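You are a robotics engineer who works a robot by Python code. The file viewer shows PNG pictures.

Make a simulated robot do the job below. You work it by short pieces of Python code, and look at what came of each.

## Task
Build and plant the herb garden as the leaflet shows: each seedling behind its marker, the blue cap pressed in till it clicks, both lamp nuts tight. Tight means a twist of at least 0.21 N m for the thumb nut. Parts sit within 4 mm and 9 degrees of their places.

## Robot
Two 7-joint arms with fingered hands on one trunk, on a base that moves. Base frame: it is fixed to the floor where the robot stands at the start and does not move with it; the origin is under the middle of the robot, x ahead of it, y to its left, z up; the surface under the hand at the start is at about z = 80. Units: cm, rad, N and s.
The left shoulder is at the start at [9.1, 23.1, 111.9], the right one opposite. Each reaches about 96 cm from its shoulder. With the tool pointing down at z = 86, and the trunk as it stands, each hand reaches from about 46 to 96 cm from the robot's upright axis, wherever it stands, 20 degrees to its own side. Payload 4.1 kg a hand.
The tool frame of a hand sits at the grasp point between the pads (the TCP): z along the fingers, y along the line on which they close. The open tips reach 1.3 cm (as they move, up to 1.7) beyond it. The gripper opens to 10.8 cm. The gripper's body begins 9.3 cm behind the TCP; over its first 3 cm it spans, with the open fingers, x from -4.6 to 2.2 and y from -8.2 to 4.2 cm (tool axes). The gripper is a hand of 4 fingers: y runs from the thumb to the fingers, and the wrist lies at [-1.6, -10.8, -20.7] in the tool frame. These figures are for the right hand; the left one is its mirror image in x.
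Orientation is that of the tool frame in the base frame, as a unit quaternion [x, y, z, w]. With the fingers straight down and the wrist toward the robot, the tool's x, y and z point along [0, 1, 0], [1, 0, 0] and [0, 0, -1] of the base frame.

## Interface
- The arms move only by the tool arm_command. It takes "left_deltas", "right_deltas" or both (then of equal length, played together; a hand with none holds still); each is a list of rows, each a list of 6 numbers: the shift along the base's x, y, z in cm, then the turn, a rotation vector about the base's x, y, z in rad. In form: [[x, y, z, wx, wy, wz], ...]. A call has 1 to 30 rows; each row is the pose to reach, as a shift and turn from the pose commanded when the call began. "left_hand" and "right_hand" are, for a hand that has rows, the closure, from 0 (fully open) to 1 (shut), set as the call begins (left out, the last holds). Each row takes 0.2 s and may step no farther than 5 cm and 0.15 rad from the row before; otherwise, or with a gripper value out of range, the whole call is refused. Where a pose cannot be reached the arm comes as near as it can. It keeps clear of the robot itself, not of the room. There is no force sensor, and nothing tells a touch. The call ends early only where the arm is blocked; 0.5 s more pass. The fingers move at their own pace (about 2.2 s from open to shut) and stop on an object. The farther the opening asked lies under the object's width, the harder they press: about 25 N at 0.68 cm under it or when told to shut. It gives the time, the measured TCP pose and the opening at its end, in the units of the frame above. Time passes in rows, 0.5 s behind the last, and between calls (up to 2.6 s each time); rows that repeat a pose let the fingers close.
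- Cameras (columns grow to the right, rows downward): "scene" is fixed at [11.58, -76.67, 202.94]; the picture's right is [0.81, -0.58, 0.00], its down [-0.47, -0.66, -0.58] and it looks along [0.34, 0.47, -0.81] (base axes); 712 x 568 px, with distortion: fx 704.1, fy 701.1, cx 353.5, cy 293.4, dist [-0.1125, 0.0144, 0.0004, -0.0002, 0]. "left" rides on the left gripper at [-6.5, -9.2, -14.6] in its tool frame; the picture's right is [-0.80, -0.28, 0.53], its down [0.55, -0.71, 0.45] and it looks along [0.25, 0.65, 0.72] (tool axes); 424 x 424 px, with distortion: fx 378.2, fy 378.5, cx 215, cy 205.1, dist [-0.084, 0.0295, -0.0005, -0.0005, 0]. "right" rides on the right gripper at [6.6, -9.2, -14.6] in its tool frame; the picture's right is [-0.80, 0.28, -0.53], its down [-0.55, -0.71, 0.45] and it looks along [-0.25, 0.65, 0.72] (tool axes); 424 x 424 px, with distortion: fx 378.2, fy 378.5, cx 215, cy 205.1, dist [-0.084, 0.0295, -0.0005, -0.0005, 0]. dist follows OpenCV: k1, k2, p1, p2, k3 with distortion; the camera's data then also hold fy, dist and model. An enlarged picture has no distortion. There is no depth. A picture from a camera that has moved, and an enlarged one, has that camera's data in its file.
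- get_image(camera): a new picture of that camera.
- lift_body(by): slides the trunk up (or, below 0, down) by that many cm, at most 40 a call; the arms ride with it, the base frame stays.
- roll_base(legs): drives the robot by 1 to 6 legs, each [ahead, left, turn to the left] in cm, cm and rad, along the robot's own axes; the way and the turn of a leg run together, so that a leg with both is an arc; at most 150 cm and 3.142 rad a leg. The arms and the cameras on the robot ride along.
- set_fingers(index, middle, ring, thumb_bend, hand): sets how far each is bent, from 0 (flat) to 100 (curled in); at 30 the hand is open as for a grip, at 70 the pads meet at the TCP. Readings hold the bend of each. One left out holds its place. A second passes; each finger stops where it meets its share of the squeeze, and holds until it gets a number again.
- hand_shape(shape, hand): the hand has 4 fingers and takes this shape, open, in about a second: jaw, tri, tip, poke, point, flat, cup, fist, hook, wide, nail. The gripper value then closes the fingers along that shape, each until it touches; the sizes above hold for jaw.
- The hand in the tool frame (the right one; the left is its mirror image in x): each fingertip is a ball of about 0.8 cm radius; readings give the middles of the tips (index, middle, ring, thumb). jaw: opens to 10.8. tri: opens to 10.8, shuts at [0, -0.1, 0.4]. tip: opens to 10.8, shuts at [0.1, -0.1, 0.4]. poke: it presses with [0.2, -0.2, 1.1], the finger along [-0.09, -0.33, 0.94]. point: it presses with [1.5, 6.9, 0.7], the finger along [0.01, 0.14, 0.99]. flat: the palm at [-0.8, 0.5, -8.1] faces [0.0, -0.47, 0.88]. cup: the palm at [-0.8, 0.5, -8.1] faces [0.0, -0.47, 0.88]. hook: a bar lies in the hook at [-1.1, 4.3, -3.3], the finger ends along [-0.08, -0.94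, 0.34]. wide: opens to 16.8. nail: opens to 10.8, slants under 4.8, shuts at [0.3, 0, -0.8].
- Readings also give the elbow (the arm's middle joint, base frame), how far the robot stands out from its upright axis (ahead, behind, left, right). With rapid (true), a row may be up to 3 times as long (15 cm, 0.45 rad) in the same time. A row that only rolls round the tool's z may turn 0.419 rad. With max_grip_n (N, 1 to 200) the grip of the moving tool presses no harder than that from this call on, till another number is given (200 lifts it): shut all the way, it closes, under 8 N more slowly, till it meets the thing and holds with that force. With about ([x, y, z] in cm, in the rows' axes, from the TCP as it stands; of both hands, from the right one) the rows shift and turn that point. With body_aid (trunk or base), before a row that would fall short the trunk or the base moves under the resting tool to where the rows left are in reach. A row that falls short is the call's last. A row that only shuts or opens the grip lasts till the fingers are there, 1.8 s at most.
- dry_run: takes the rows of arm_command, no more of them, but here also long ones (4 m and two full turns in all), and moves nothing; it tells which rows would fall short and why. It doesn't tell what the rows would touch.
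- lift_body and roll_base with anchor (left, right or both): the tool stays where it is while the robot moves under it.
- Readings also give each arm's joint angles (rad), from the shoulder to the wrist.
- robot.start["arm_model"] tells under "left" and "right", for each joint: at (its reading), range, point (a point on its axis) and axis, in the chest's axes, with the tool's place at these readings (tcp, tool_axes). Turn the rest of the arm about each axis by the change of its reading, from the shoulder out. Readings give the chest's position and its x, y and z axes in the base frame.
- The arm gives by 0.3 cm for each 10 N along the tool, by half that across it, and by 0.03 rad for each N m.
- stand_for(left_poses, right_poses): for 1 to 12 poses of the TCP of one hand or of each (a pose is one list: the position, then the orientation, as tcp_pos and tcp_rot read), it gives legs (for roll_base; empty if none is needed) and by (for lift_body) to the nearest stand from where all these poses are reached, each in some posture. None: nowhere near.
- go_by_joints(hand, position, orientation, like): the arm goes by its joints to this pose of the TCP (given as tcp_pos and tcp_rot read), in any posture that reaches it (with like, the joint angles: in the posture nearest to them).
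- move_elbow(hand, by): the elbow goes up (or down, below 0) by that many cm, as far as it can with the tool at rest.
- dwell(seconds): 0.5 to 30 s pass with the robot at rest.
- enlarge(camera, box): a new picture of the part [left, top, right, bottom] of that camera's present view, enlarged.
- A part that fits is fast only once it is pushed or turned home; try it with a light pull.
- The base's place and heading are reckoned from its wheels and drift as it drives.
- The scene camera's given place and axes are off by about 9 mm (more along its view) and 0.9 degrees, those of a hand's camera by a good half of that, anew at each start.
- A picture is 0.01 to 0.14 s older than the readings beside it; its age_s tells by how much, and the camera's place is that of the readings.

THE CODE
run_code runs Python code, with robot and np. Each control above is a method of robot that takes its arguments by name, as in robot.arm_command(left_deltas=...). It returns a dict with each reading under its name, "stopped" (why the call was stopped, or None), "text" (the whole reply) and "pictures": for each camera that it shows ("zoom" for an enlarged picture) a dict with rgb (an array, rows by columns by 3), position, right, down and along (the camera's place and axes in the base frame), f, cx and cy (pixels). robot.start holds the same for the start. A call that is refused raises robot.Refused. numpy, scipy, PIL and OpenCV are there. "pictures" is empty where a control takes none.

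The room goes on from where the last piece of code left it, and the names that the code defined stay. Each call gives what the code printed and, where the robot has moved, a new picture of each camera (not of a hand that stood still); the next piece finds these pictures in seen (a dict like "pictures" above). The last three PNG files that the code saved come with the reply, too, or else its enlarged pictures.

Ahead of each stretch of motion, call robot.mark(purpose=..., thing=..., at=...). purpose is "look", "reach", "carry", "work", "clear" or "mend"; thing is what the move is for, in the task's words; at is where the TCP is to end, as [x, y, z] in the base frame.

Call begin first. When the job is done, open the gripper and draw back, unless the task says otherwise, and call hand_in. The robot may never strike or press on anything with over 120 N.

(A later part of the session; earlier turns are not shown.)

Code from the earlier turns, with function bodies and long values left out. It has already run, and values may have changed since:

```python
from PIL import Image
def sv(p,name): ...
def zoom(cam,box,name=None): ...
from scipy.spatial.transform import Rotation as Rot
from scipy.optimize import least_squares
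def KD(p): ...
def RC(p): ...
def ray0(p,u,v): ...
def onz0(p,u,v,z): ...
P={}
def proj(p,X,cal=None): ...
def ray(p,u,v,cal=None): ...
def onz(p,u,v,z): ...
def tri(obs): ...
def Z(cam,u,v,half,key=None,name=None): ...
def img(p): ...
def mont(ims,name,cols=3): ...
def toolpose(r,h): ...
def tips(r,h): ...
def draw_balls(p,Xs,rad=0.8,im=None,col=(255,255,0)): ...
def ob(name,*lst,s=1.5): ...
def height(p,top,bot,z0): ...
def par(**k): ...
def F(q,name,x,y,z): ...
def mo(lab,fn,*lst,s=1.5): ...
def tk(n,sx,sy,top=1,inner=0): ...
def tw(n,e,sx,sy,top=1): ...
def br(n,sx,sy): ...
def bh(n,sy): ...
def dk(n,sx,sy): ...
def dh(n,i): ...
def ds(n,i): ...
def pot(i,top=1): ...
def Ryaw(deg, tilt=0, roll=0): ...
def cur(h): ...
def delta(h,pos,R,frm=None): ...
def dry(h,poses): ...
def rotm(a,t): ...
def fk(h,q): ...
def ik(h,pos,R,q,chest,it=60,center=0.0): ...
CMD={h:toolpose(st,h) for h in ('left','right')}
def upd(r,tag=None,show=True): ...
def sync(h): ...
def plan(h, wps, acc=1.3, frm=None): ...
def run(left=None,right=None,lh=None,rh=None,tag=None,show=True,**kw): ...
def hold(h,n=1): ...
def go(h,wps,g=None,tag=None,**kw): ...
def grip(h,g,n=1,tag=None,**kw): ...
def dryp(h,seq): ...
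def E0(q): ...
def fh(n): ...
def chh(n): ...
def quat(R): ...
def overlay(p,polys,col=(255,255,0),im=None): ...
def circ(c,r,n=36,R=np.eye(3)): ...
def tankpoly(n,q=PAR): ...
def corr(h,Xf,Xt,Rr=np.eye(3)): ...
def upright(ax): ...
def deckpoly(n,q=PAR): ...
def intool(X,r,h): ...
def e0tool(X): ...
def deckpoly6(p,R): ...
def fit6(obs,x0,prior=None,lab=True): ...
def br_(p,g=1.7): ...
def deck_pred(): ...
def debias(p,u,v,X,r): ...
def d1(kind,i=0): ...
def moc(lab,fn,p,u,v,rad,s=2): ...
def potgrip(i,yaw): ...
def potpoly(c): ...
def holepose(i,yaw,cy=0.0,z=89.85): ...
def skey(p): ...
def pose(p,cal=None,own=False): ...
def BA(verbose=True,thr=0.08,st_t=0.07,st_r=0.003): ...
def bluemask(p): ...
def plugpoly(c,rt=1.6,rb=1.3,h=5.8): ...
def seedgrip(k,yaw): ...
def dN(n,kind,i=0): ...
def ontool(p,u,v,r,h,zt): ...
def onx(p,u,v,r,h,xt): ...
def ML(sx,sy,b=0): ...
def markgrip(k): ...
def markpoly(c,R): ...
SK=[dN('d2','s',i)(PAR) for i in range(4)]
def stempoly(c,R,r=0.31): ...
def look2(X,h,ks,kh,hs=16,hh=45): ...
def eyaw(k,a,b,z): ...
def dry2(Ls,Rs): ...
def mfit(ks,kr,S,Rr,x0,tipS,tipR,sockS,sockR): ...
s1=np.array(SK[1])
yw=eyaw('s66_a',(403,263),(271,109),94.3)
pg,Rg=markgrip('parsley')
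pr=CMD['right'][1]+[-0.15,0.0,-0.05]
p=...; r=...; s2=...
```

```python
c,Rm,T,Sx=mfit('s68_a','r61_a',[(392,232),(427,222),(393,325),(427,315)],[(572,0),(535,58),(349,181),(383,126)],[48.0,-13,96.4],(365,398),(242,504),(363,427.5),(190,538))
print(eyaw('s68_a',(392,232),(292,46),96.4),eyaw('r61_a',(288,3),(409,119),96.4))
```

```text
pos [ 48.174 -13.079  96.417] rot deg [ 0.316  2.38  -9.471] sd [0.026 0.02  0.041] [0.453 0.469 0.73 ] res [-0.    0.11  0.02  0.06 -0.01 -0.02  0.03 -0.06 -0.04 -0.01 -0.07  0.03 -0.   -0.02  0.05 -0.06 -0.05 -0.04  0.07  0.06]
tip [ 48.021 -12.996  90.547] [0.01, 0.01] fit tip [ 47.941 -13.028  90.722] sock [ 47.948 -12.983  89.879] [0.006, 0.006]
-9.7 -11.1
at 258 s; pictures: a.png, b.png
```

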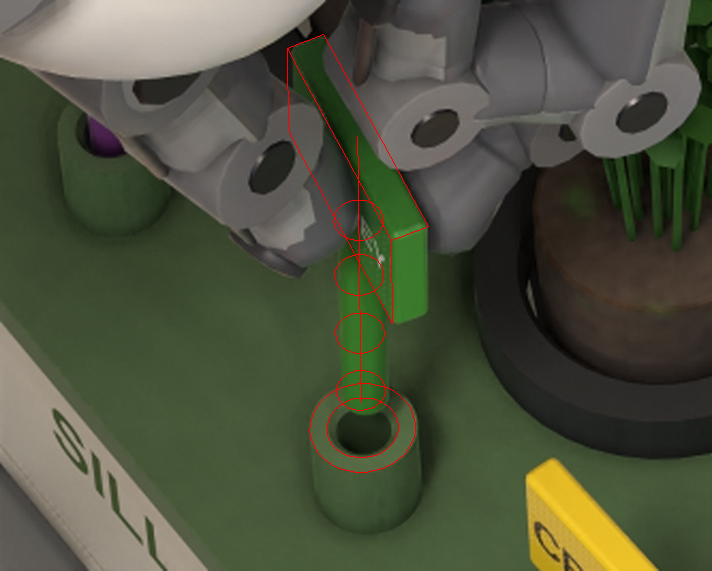

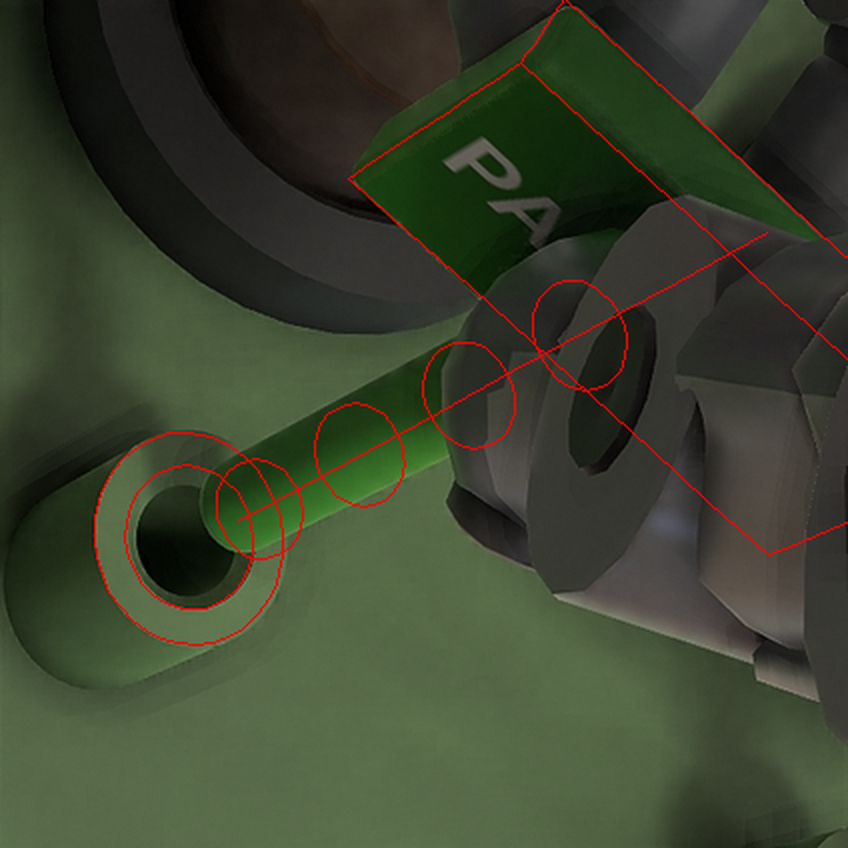

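```python
Rr=Rot.from_euler('z',10.5,degrees=True).as_matrix()@upright(Rot.from_rotvec(np.radians([0.4,1.7,0])).as_matrix()[:,2])
p0,R=corr('right',T,Sx+[-0.03,-0.03,0.25],Rr)
robot.mark(purpose='carry',thing='parsley marker',at=list(p0+[0,0,-1.7]))
r=go('right',[(p0,R,2.2,0)],max_grip_n=8); print(r['right_fingertips'])
look2(s2+[0,0,2.9],'right','s69','r62',16,48)
```

```text
t 259.5 stopped None
  left [ 72.67  15.93 101.57] yaw 2.3 err [-0.03 -0.07  0.07] [0.001 0.007 0.005] open 4.04 [54.0, 54.0, 95.0, 55.0]
  right [ 47.82 -13.03  95.65] yaw 12.0 err [-0.023 -0.043 -0.082] [-0.    -0.007 -0.002] open 0.25 [69.0, 70.0, 100.0, 71.0]
[[0.92, 1.07, 0.4], [-0.92, 0.64, 0.34], [-2.71, -0.39, -7.03], [0.09, -0.91, 0.24]]
at 260 s; pictures: scene, right, a.png, b.png
```

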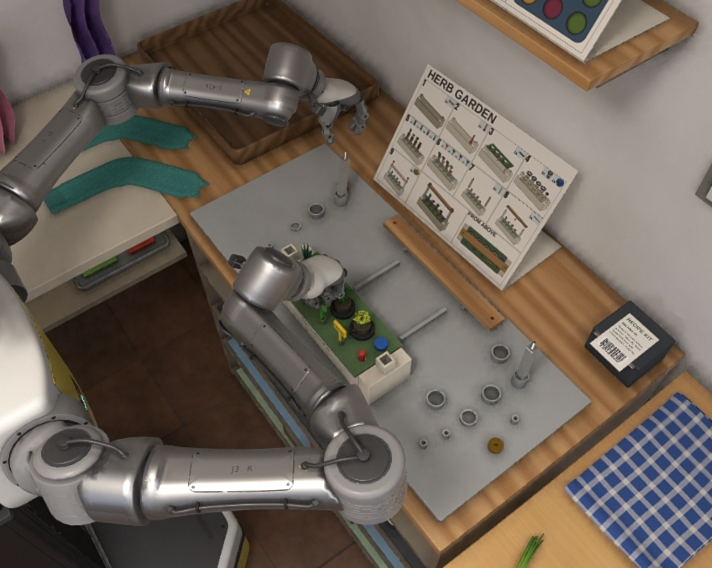

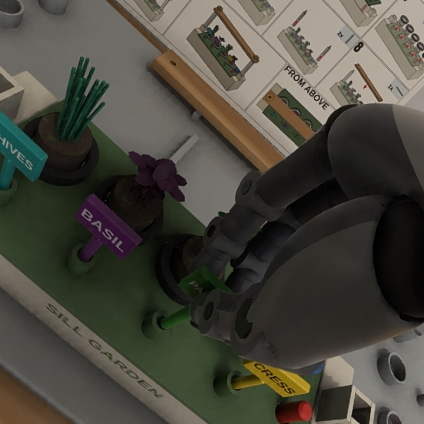

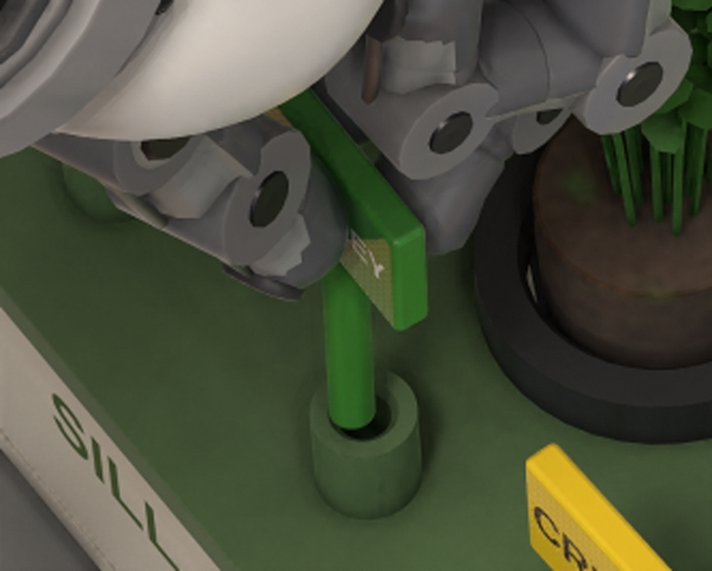

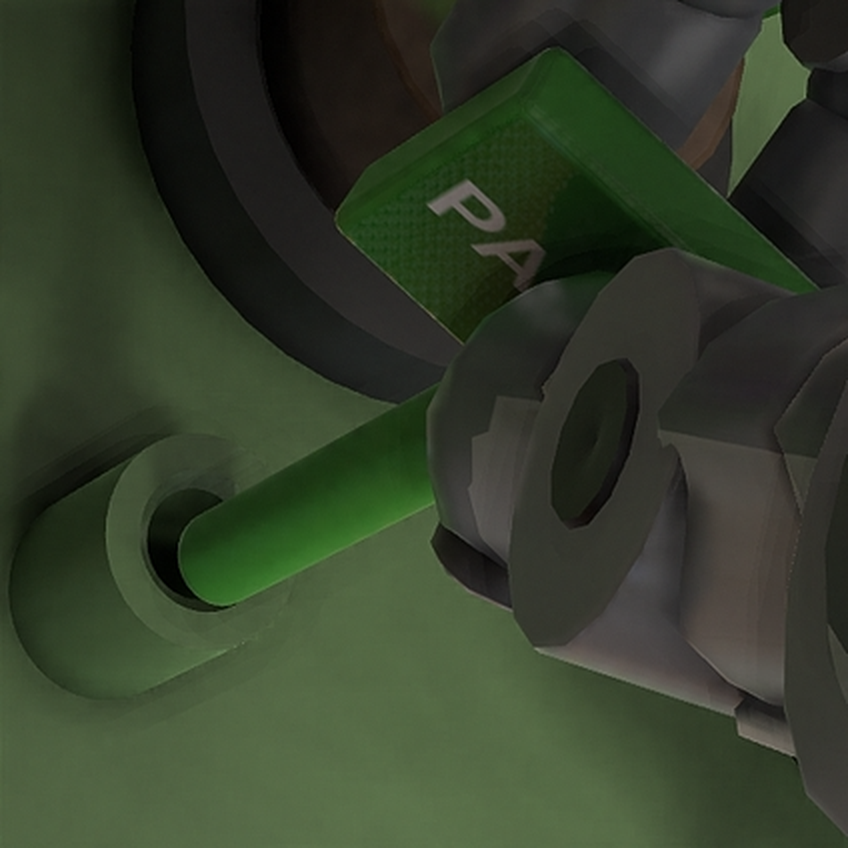

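```python
T,_=tri([('s69_a',351,413),('r62_a',109.5,279.5)]); Sx,_2=tri([('s69_a',363.5,413.5),('r62_a',99.5,270.5)]); print(T,Sx,_,_2)
d=np.clip(Sx-T,-0.22,0.22)*0.9; d[2]=0
p0=CMD['right'][1]+d; p=p0+[0,0,-(T[2]-Sx[2]-0.1+1.47+0.12)]; print(p)
robot.mark(purpose='work',thing='parsley marker',at=list(p))
R=CMD['right'][0]
r=run(right=[(p0+[0,0,-0.03],R)]+plan('right',[(p,None,0.5,0)],frm=(R,p0+[0,0,-0.03])),max_grip_n=8); print(r['right_fingertips'])
look2(s2+[0,0,2.2],'right','s70','r63',16,48)
```

```text
[ 47.752 -13.062  90.191] [ 47.968 -12.97   89.834] [0.025, 0.025] [0.0, 0.0]
[ 48.037 -12.904  93.885]
t 261.0 stopped None
  left [ 72.66  15.93 101.58] yaw 2.3 err [-0.04 -0.07  0.08] [0.001 0.007 0.005] open 4.04 [54.0, 54.0, 95.0, 55.0]
  right [ 47.94 -12.85  93.89] yaw 11.9 err [-0.097  0.054  0.005] [-0.    -0.007 -0.004] open 0.33 [69.0, 70.0, 100.0, 69.0]
[[0.92, 1.07, 0.4], [-0.92, 0.64, 0.34], [-2.71, -0.39, -7.03], [0.14, -0.79, 0.36]]
at 261 s; pictures: scene, right, a.png, b.png
```

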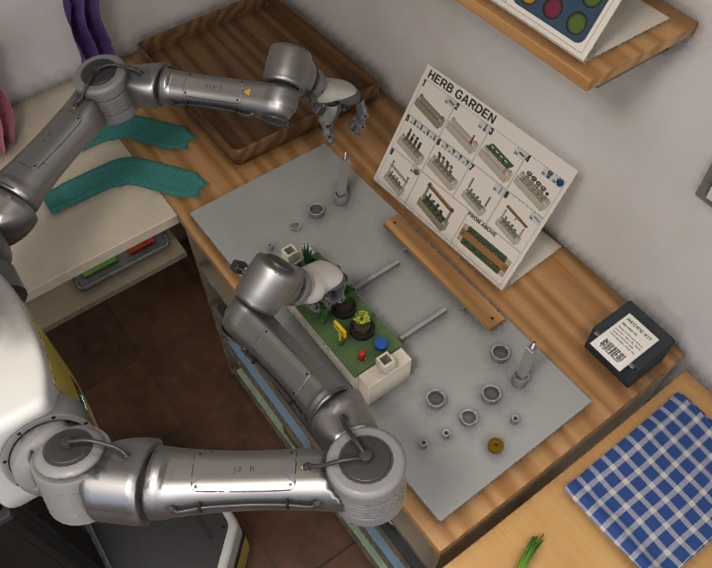

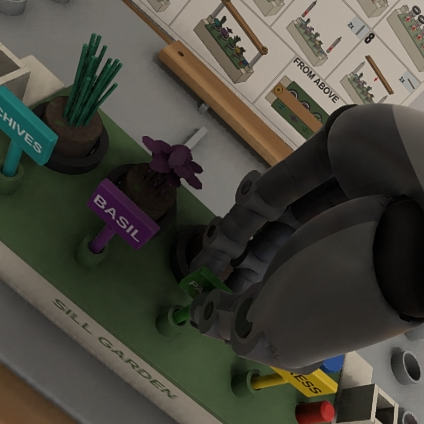

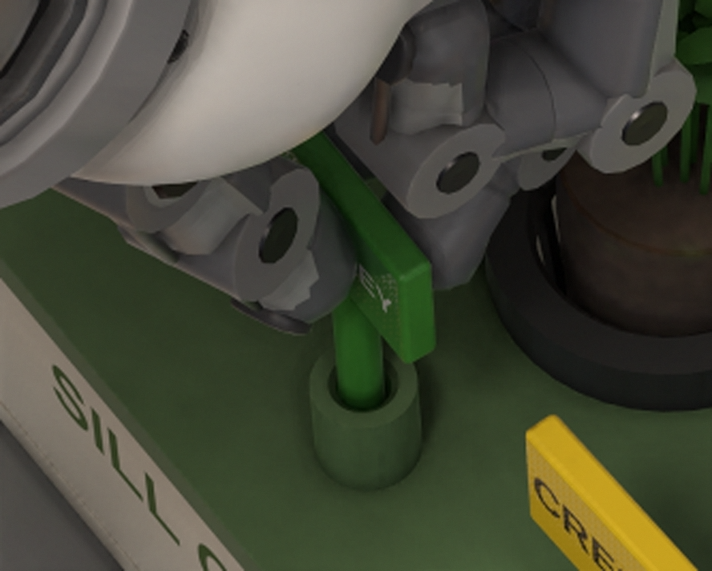

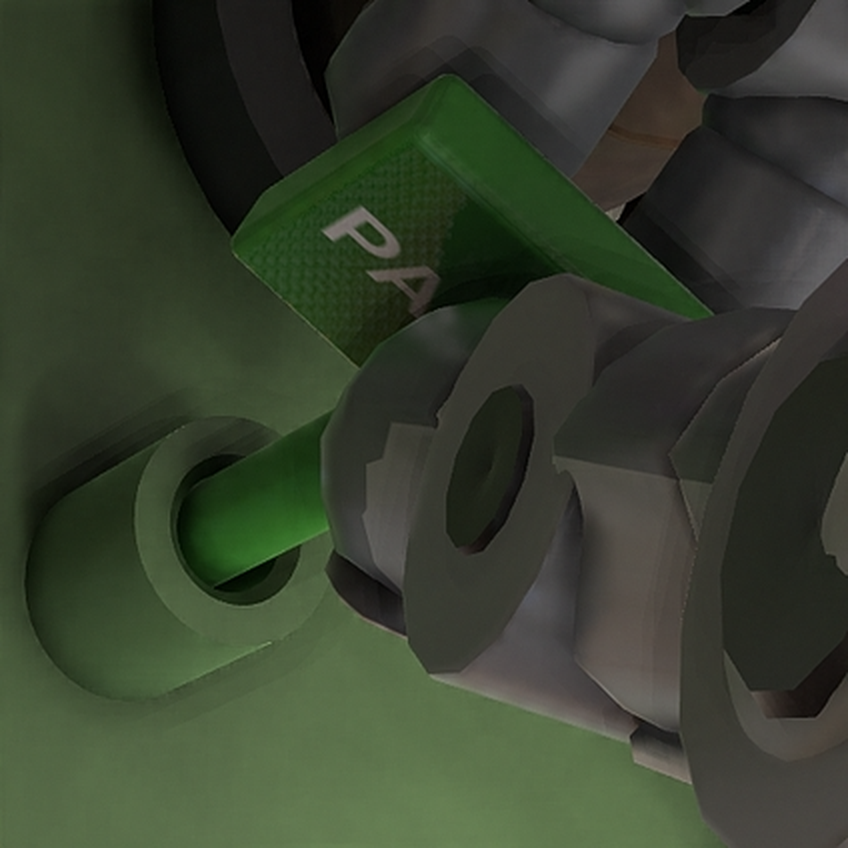

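```python
p=CMD['right'][1]+[0,0,-0.02]
robot.mark(purpose='clear',thing='parsley marker',at=list(p))
r=run(right=[(p,CMD['right'][0])],rh=0.955,max_grip_n=8)
print(r['right_fingertips'])
look2(s2+[0,0,2.2],'right','s71','r64',16,48)
```

```text
t 261.7 stopped None
  left [ 72.69  15.93 101.54] yaw 2.3 err [-0.01 -0.07  0.04] [0.001 0.007 0.005] open 4.04 [54.0, 54.0, 95.0, 55.0]
  right [ 48.08 -12.89  93.77] yaw 11.9 err [ 0.043  0.014 -0.095] [-0.    -0.007 -0.004] open 0.43 [68.0, 70.0, 100.0, 69.0]
[[0.92, 1.28, 0.43], [-0.9, 0.8, 0.37], [-2.71, -0.39, -7.03], [0.16, -1.01, 0.35]]
at 262 s; pictures: scene, a.png, b.png
```

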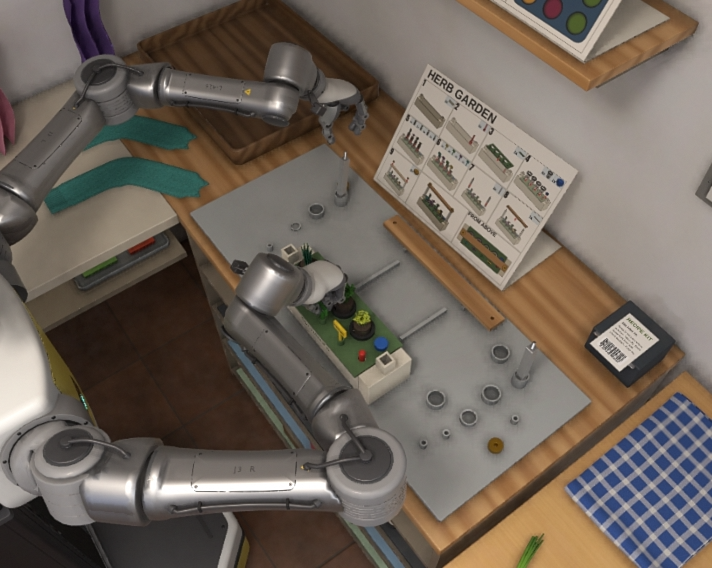

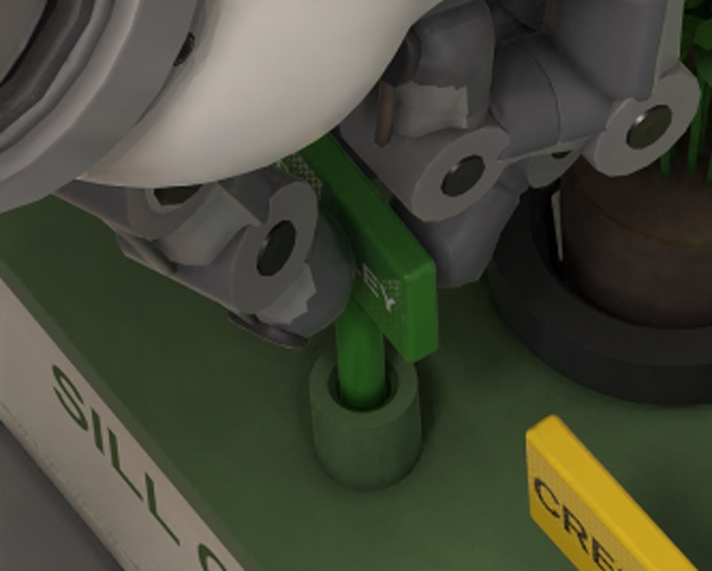

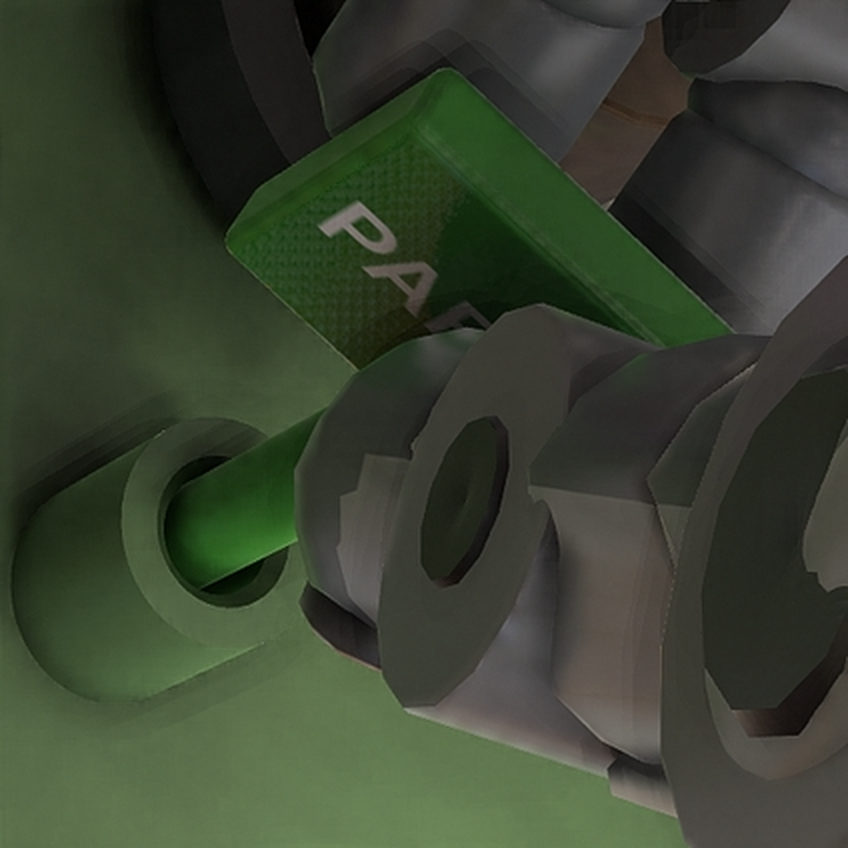

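```python
print(eyaw('s71_a',(436,260),(326,134),94.3),eyaw('r64_a',(225,34),(367,166),94.3))
pr,Rr=CMD['right'][1],CMD['right'][0]
p=pr+[-0.6,-1.0,6.5]
S=[(pr+[-0.05,0,0],Rr)]+plan('right',[(pr+[-0.05,0,2.6],None,1.2,0.5),(p,Ryaw(5),2,0)],frm=(Rr,pr+[-0.05,0,0]))
robot.mark(purpose='clear',thing='parsley marker',at=list(p))
r=run(right=S,rh=0.88,max_grip_n=8)
look2(s2+[2,0,2.2],'right','s72','r65',28,80)
```

```text
1.9 0.1
t 263.9 stopped None
  left [ 72.67  15.93 101.56] yaw 2.3 err [-0.03 -0.07  0.06] [0.001 0.007 0.005] open 4.04 [54.0, 54.0, 95.0, 55.0]
  right [ 47.3  -14.02 100.27] yaw 5.1 err [-0.137 -0.116 -0.095] [ 0.    -0.003  0.002] open 1.28 [64.0, 65.0, 95.0, 65.0]
at 264 s; pictures: scene, right, a.png, b.png
```

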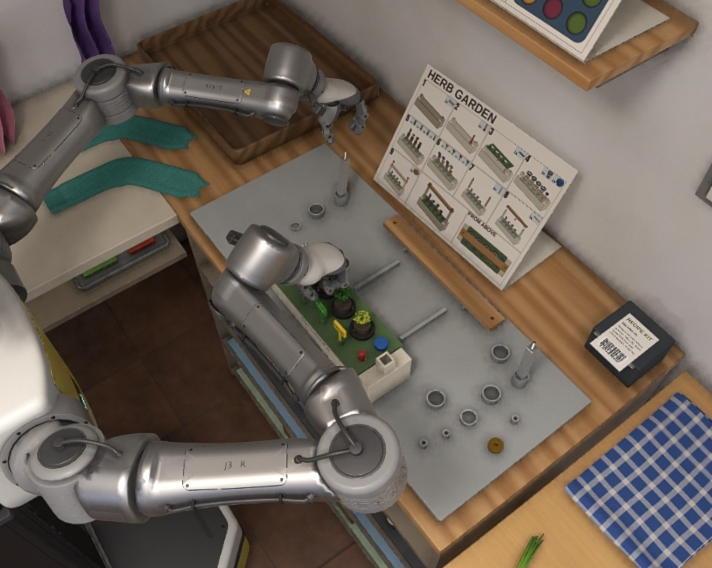

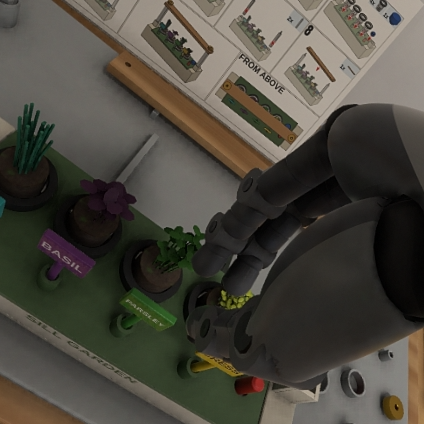

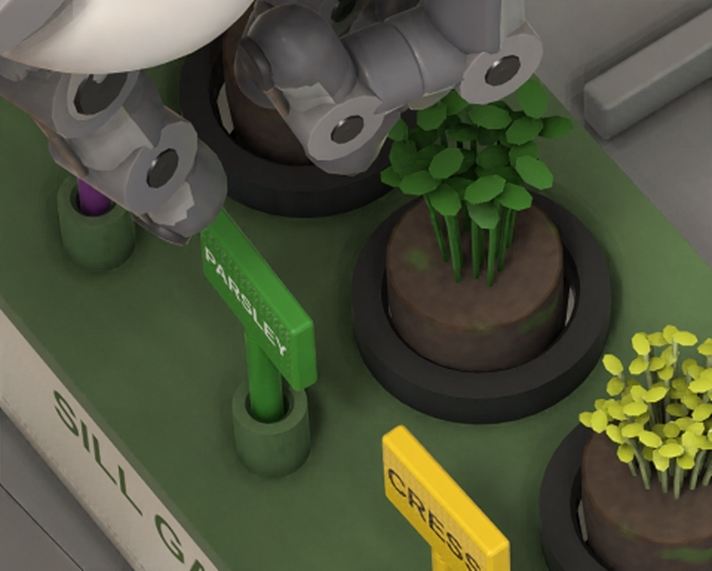

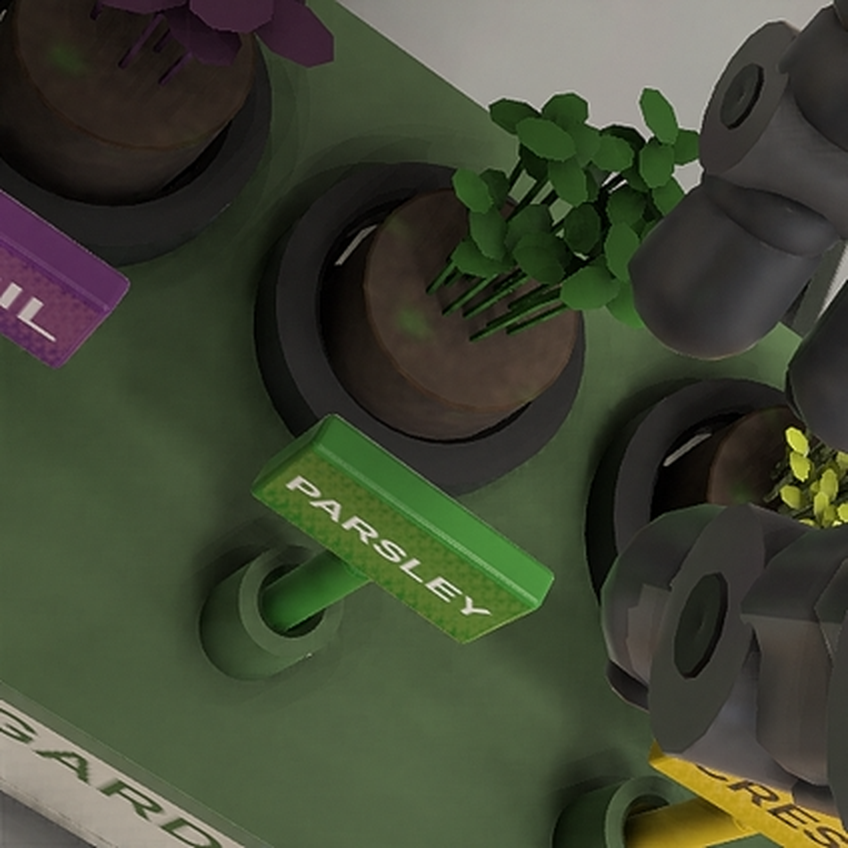

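```python
print('parsley yaw',eyaw('r65_a',(166.5,206),(277.5,287.5),94.3))
pl=dict(robot.get_image(camera='left')['pictures']['left']); pl['cam']='left'; P['l60']=pl
a=Z('left',318,335,58,'l60_a'); img(a).resize((848,848),Image.LANCZOS).save('a.png')
b=Z('scene',343,163,14,'s72_b'); c_=Z('scene',341,194,14,'s72_c')
mont([b,c_],'b.png',2)
u=proj(P['s72'],np.array([73.28,-42.07,89.])); d=Z('scene',u[0],u[1],30,'s72_d'); 
mont([img(d),img(P['r60_b']).resize((571,571),Image.LANCZOS),img(P['r60_c']).resize((571,571),Image.LANCZOS)],'c.png',3)
```

```text
parsley yaw -0.9
at 264 s; pictures: a.png, b.png
```

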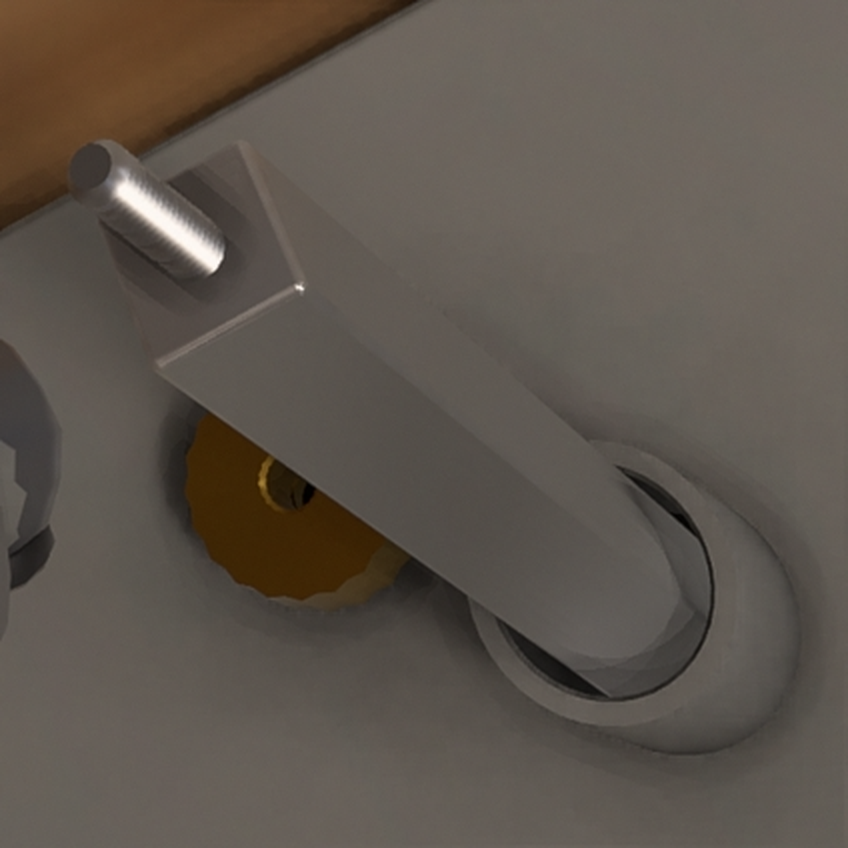

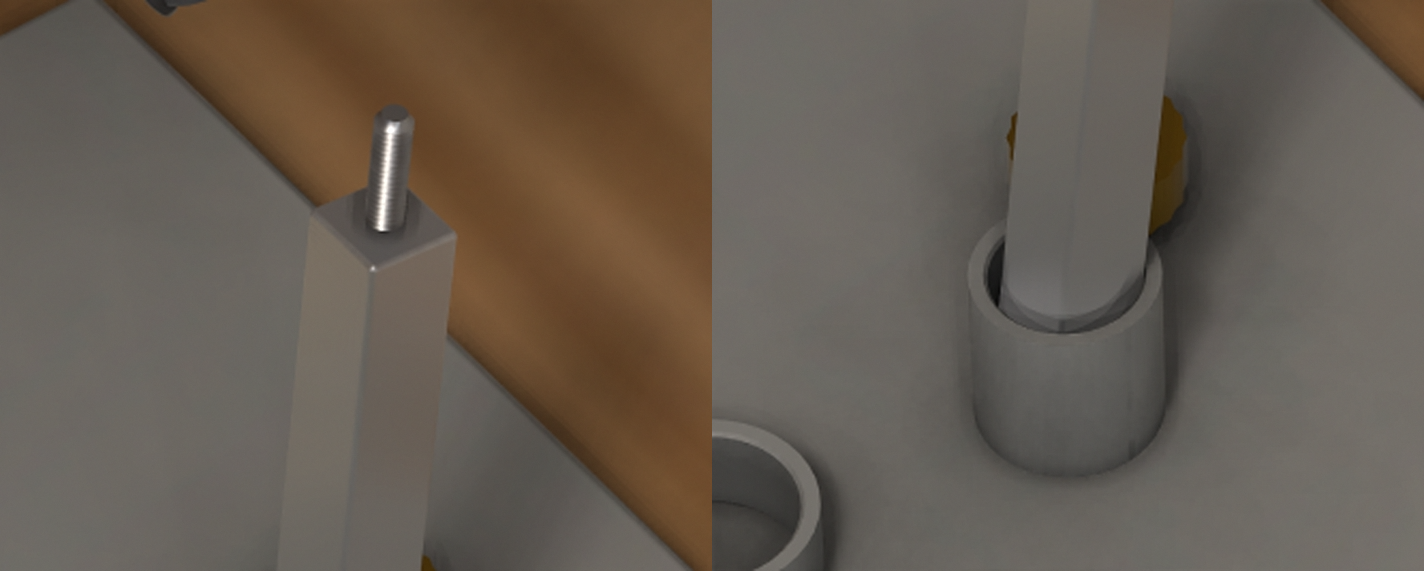

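```python
def postfit(pts,lines,x0,w0=1.6,hs0=2.0,fixw=False):
    # pts: (key,u,v,(sx,sy,z|'s')), lines: (key,u,v,(sx,sy))
    def res(x):
        R=Rot.from_rotvec(x[3:6]).as_matrix(); w,hs=x[6:8]; r=[]
        for k,u,v,L in pts:
            X=x[:3]+R@np.array([L[0]*w/2,L[1]*w/2,hs if L[2]=='s' else L[2]]); Rc,C=pose(P[k]); sc=P[k]['f']/((X-C)@Rc[:,2])
            r+=list((proj(P[k],X)-(u,v))/sc/0.04)
        for k,u,v,L in lines:
            X=x[:3]+R@np.array([L[0]*(w/2-0.02),L[1]*(w/2-0.02),0]); C,d=ray(P[k],u,v); n=np.cross(d,R[:,2]); n/=np.linalg.norm(n)
            r.append((X-C)@n/0.03)
        r+=[(w-w0)/(0.003 if fixw else 0.1),(hs-hs0)/(0.02 if fixw else 0.3)]
        return np.array(r)
    s=least_squares(res,np.r_[x0,w0,hs0],loss='soft_l1',f_scale=2); sd=np.sqrt(np.diag(np.linalg.inv(s.jac.T@s.jac)))
    print('pos',s.x[:3],'rot',np.degrees(s.x[3:6]),'w,hs',s.x[6:],'sd',sd[:3],np.degrees(sd[3:6]),'res',(s.fun*0.04).round(2))
    return s.x[:3],Rot.from_rotvec(s.x[3:6]).as_matrix()
def postpoly(c,R,w=1.6,L=12.85,hs=2.0):
    q=[(-1,-1),(1,-1),(1,1),(-1,1),(-1,-1)]
    T=lambda a,b,z:c+R@np.array([a*w/2,b*w/2,z])
    return [[T(a,b,0) for a,b in q],[T(a,b,-L) for a,b in q]]+[[T(a,b,0),T(a,b,-L)] for a,b in q[:4]]+[[c,T(0,0,hs)]]
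pts=[('l60_a',45.5,83.5,(0,0,'s')),('l60_a',151.5,145,(-1,-1,0)),('l60_a',77.5,185,(-1,1,0)),('l60_a',122.5,69,(1,-1,0)),
('s72_b',394,113,(0,0,'s')),('s72_b',373,270,(-1,-1,0)),('s72_b',311,210,(-1,1,0)),('s72_b',458,236,(1,-1,0))]
lines=[('l60_a',353,310,(-1,-1)),('l60_a',350,268.5,(1,-1)),('l60_a',304,348.5,(-1,1)),('s72_c',348,325,(-1,-1)),('s72_c',287,305,(-1,1)),('s72_c',433,285,(1,-1))]
cL,RL=postfit(pts,lines,[73,16,94,0,0.07,0])
overlay(P['l60_a'],postpoly(cL,RL),(255,0,0)).resize((848,848),Image.LANCZOS).save('a.png')
mont([img(P['s72_d']),img(P['r60_b']).resize((571,571),Image.LANCZOS),img(P['r60_c']).resize((571,571),Image.LANCZOS)],'b.png',3)
```

```text
pos [73.064 15.97  94.112] rot [-0.73   7.813  0.944] w,hs [1.578 2.012] sd [0.032 0.035 0.062] [0.274 0.331 0.862] res [-0.    0.04  0.04  0.05 -0.03  0.06  0.01  0.03  0.07 -0.01  0.02 -0.01  0.02 -0.02  0.06 -0.02  0.   -0.01  0.01  0.02  0.01 -0.04 -0.01  0.  ]
at 264 s; pictures: a.png
```

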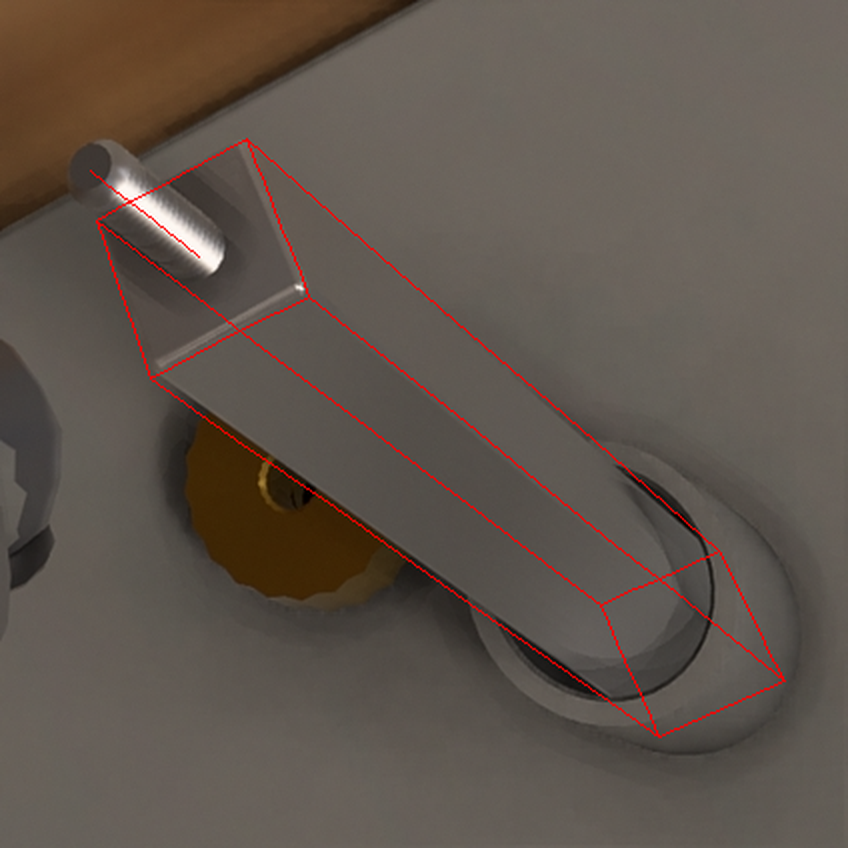

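```python
img(P['s72_d']).save('a.png'); img(P['r60_b']).resize((848,848),Image.LANCZOS).save('b.png'); img(P['r60_c']).resize((848,848),Image.LANCZOS).save('c.png')
print(Ryaw(0,5)[:,2], Ryaw(0,0,5)[:,2])
```

```text
[-0.087  0.    -0.996] [ 0.     0.087 -0.996]
at 264 s; pictures: a.png, b.png, c.png
```

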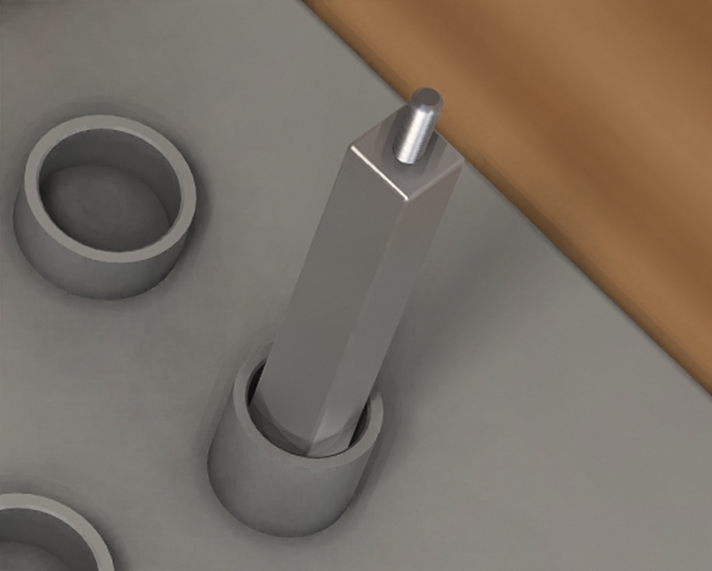

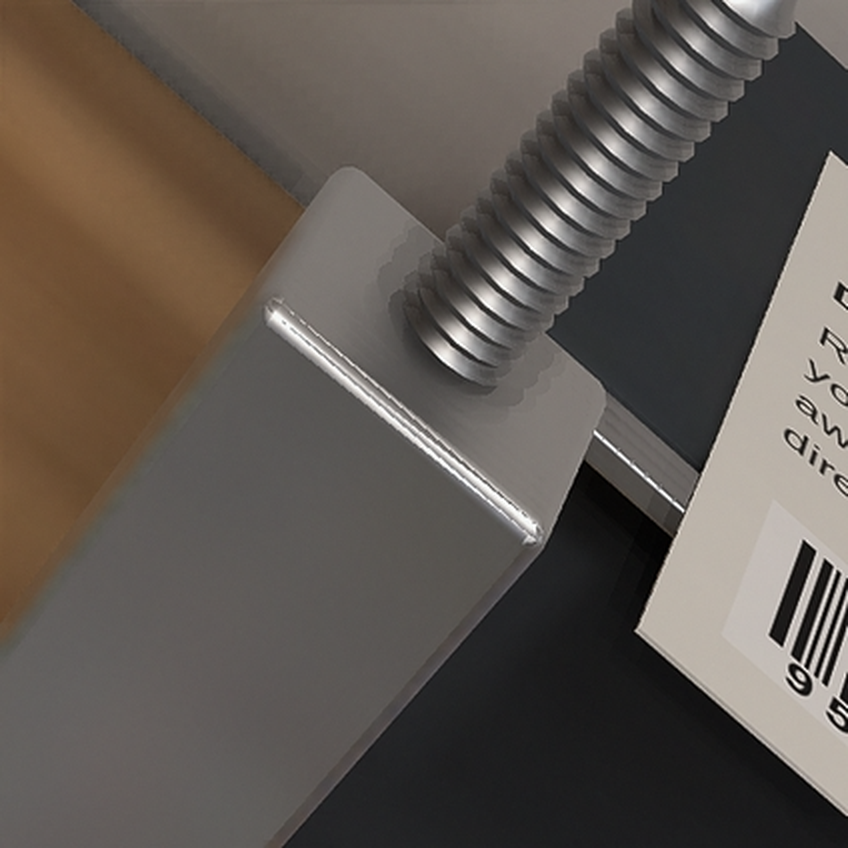

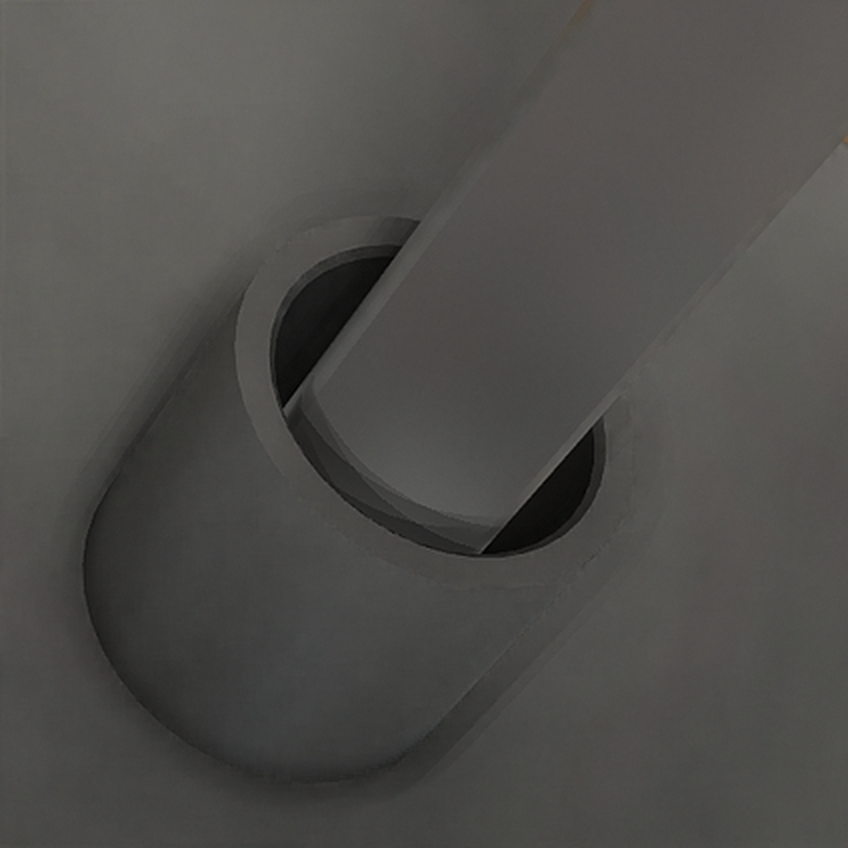

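```python
pts=[('s72_d',426,97,(0,0,'s')),('s72_d',407,200,(-1,-1,0)),('s72_d',350,147,(-1,1,0)),('s72_d',465,160,(1,-1,0)),
('r60_b',131,154,(-1,1,0)),('r60_b',272.5,272.5,(-1,-1,0)),('r60_b',174,79,(1,1,0)),('r60_b',306,192,(1,-1,0))]
lines=[('r60_c',142,204,(-1,1)),('r60_c',241,276,(-1,-1)),('s72_d',309,450,(-1,-1)),('s72_d',252,400,(-1,1)),('s72_d',350,446,(1,-1))]
cR,RR=postfit(pts,lines,[73.28,-42.07,94.1,0,0,0])
RgL=Ryaw(1.0,6.0,0.7); pgL=cL-1.7*RL[:,2]
RgR=Ryaw(1.6); pgR=cR+[0,0,-1.7]
print(pgL,pgR)
Ls=plan('left',[(pgL+5.5*RL[:,2],RgL,2,1.5),(pgL,RgL,1.5,0)])
Rs=plan('right',[([60,-30,102],RgR,4,5),(pgR+[0,0,8],RgR,4.2,2.5),(pgR,RgR,1.6,0)])
Ls=[(CMD['left'][1],CMD['left'][0])]*(len(Rs)-len(Ls))+Ls
print([np.round(s[0],1) for s in Rs]); dry2(Ls,Rs)
```

```text
pos [ 73.204 -42.154  94.341] rot [ 0.122 -0.418  2.116] w,hs [1.574 2.023] sd [0.036 0.016 0.029] [0.174 0.362 0.894] res [ 0.03  0.01 -0.    0.06 -0.06 -0.03  0.02 -0.02 -0.02 -0.04  0.01  0.01 -0.02 -0.02  0.01  0.03  0.08 -0.05 -0.    0.03 -0.03 -0.01  0.  ]
[72.833 15.946 92.428] [ 73.204 -42.154  92.641]
[array([ 48.2, -14.9, 100.5]), array([ 49.7, -16.8, 100.7]), array([ 51.9, -19.6, 100.9]), array([ 54.2, -22.5, 101.2]), array([ 56.5, -25.5, 101.5]), array([ 59. , -28.6, 101.8]), array([ 61.7, -31.5, 101.8]), array([ 64.6, -34.2, 101.5]), array([ 67.5, -36.9, 101.2]), array([ 70.4, -39.6, 100.9]), array([ 72.7, -41.7, 100.1]), array([ 73.2, -42.2,  98.2]), array([ 73.2, -42.2,  96.6]), array([ 73.2, -42.2,  95.1]), array([ 73.2, -42.2,  93.6]), array([ 73.2, -42.2,  92.6])]
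every row is in reach
at 264 s; pictures: scene
```

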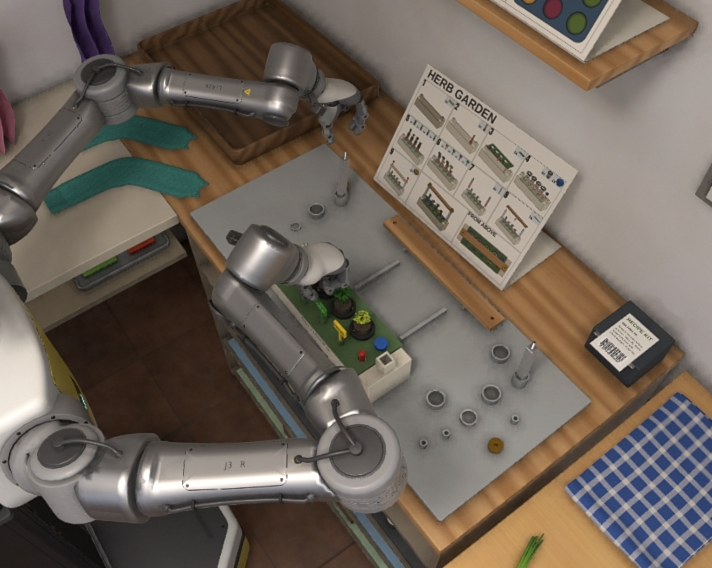

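```python
pgR=np.array([73.25,-42.1,92.45])
Ls=plan('left',[(pgL+5.5*RL[:,2],RgL,2,1.5),(pgL,RgL,1.5,0)])
Rs=plan('right',[([60,-30,102],RgR,4,5),(pgR+[0,0,8],RgR,4.2,2.5),(pgR,RgR,1.6,0)])
Ls=[(CMD['left'][1],CMD['left'][0])]*(len(Rs)-len(Ls))+Ls
robot.mark(purpose='reach',thing='posts',at=list(pgR))
r=run(left=Ls,right=Rs,rh=0.62,max_grip_n=200)
def lookh(h,X,key,half):
    pl=dict(robot.get_image(camera=h)['pictures'][h]); pl['cam']=h; P[key]=pl
    u=proj(pl,X); return Z(h,u[0],u[1],half,key+'_a')
a=lookh('left',pgL+[0,0,0.5],'l61',75); b=lookh('right',pgR+[0,0,0.5],'r66',75)
overlay(a,postpoly(cL,RL),(255,0,0)).resize((848,848),Image.LANCZOS).save('a.png'); overlay(b,postpoly(pgR+[0,0,1.65],RR),(255,0,0)).resize((848,848),Image.LANCZOS).save('b.png')
print(r['left_fingertips'],r['right_fingertips'])
```

```text
t 268.2 stopped None
  left [72.83 15.84 92.41] yaw 1.5 err [-0.003 -0.106 -0.018] [ 0.005 -0.002  0.008] open 4.04 [54.0, 54.0, 95.0, 55.0]
  right [ 73.31 -42.13  92.24] yaw 1.8 err [ 0.06 -0.03 -0.21] [-0.004 -0.01   0.003] open 3.83 [54.0, 55.0, 95.0, 56.0]
[[-0.86, 2.86, 0.49], [0.92, 2.98, 0.53], [2.66, -0.76, -6.07], [0.13, -2.88, 0.33]] [[1.04, 2.83, 0.58], [-0.84, 2.77, 0.43], [-2.71, -0.76, -6.02], [-0.13, -2.79, 0.18]]
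at 268 s; pictures: scene, right, left, a.png, b.png
```

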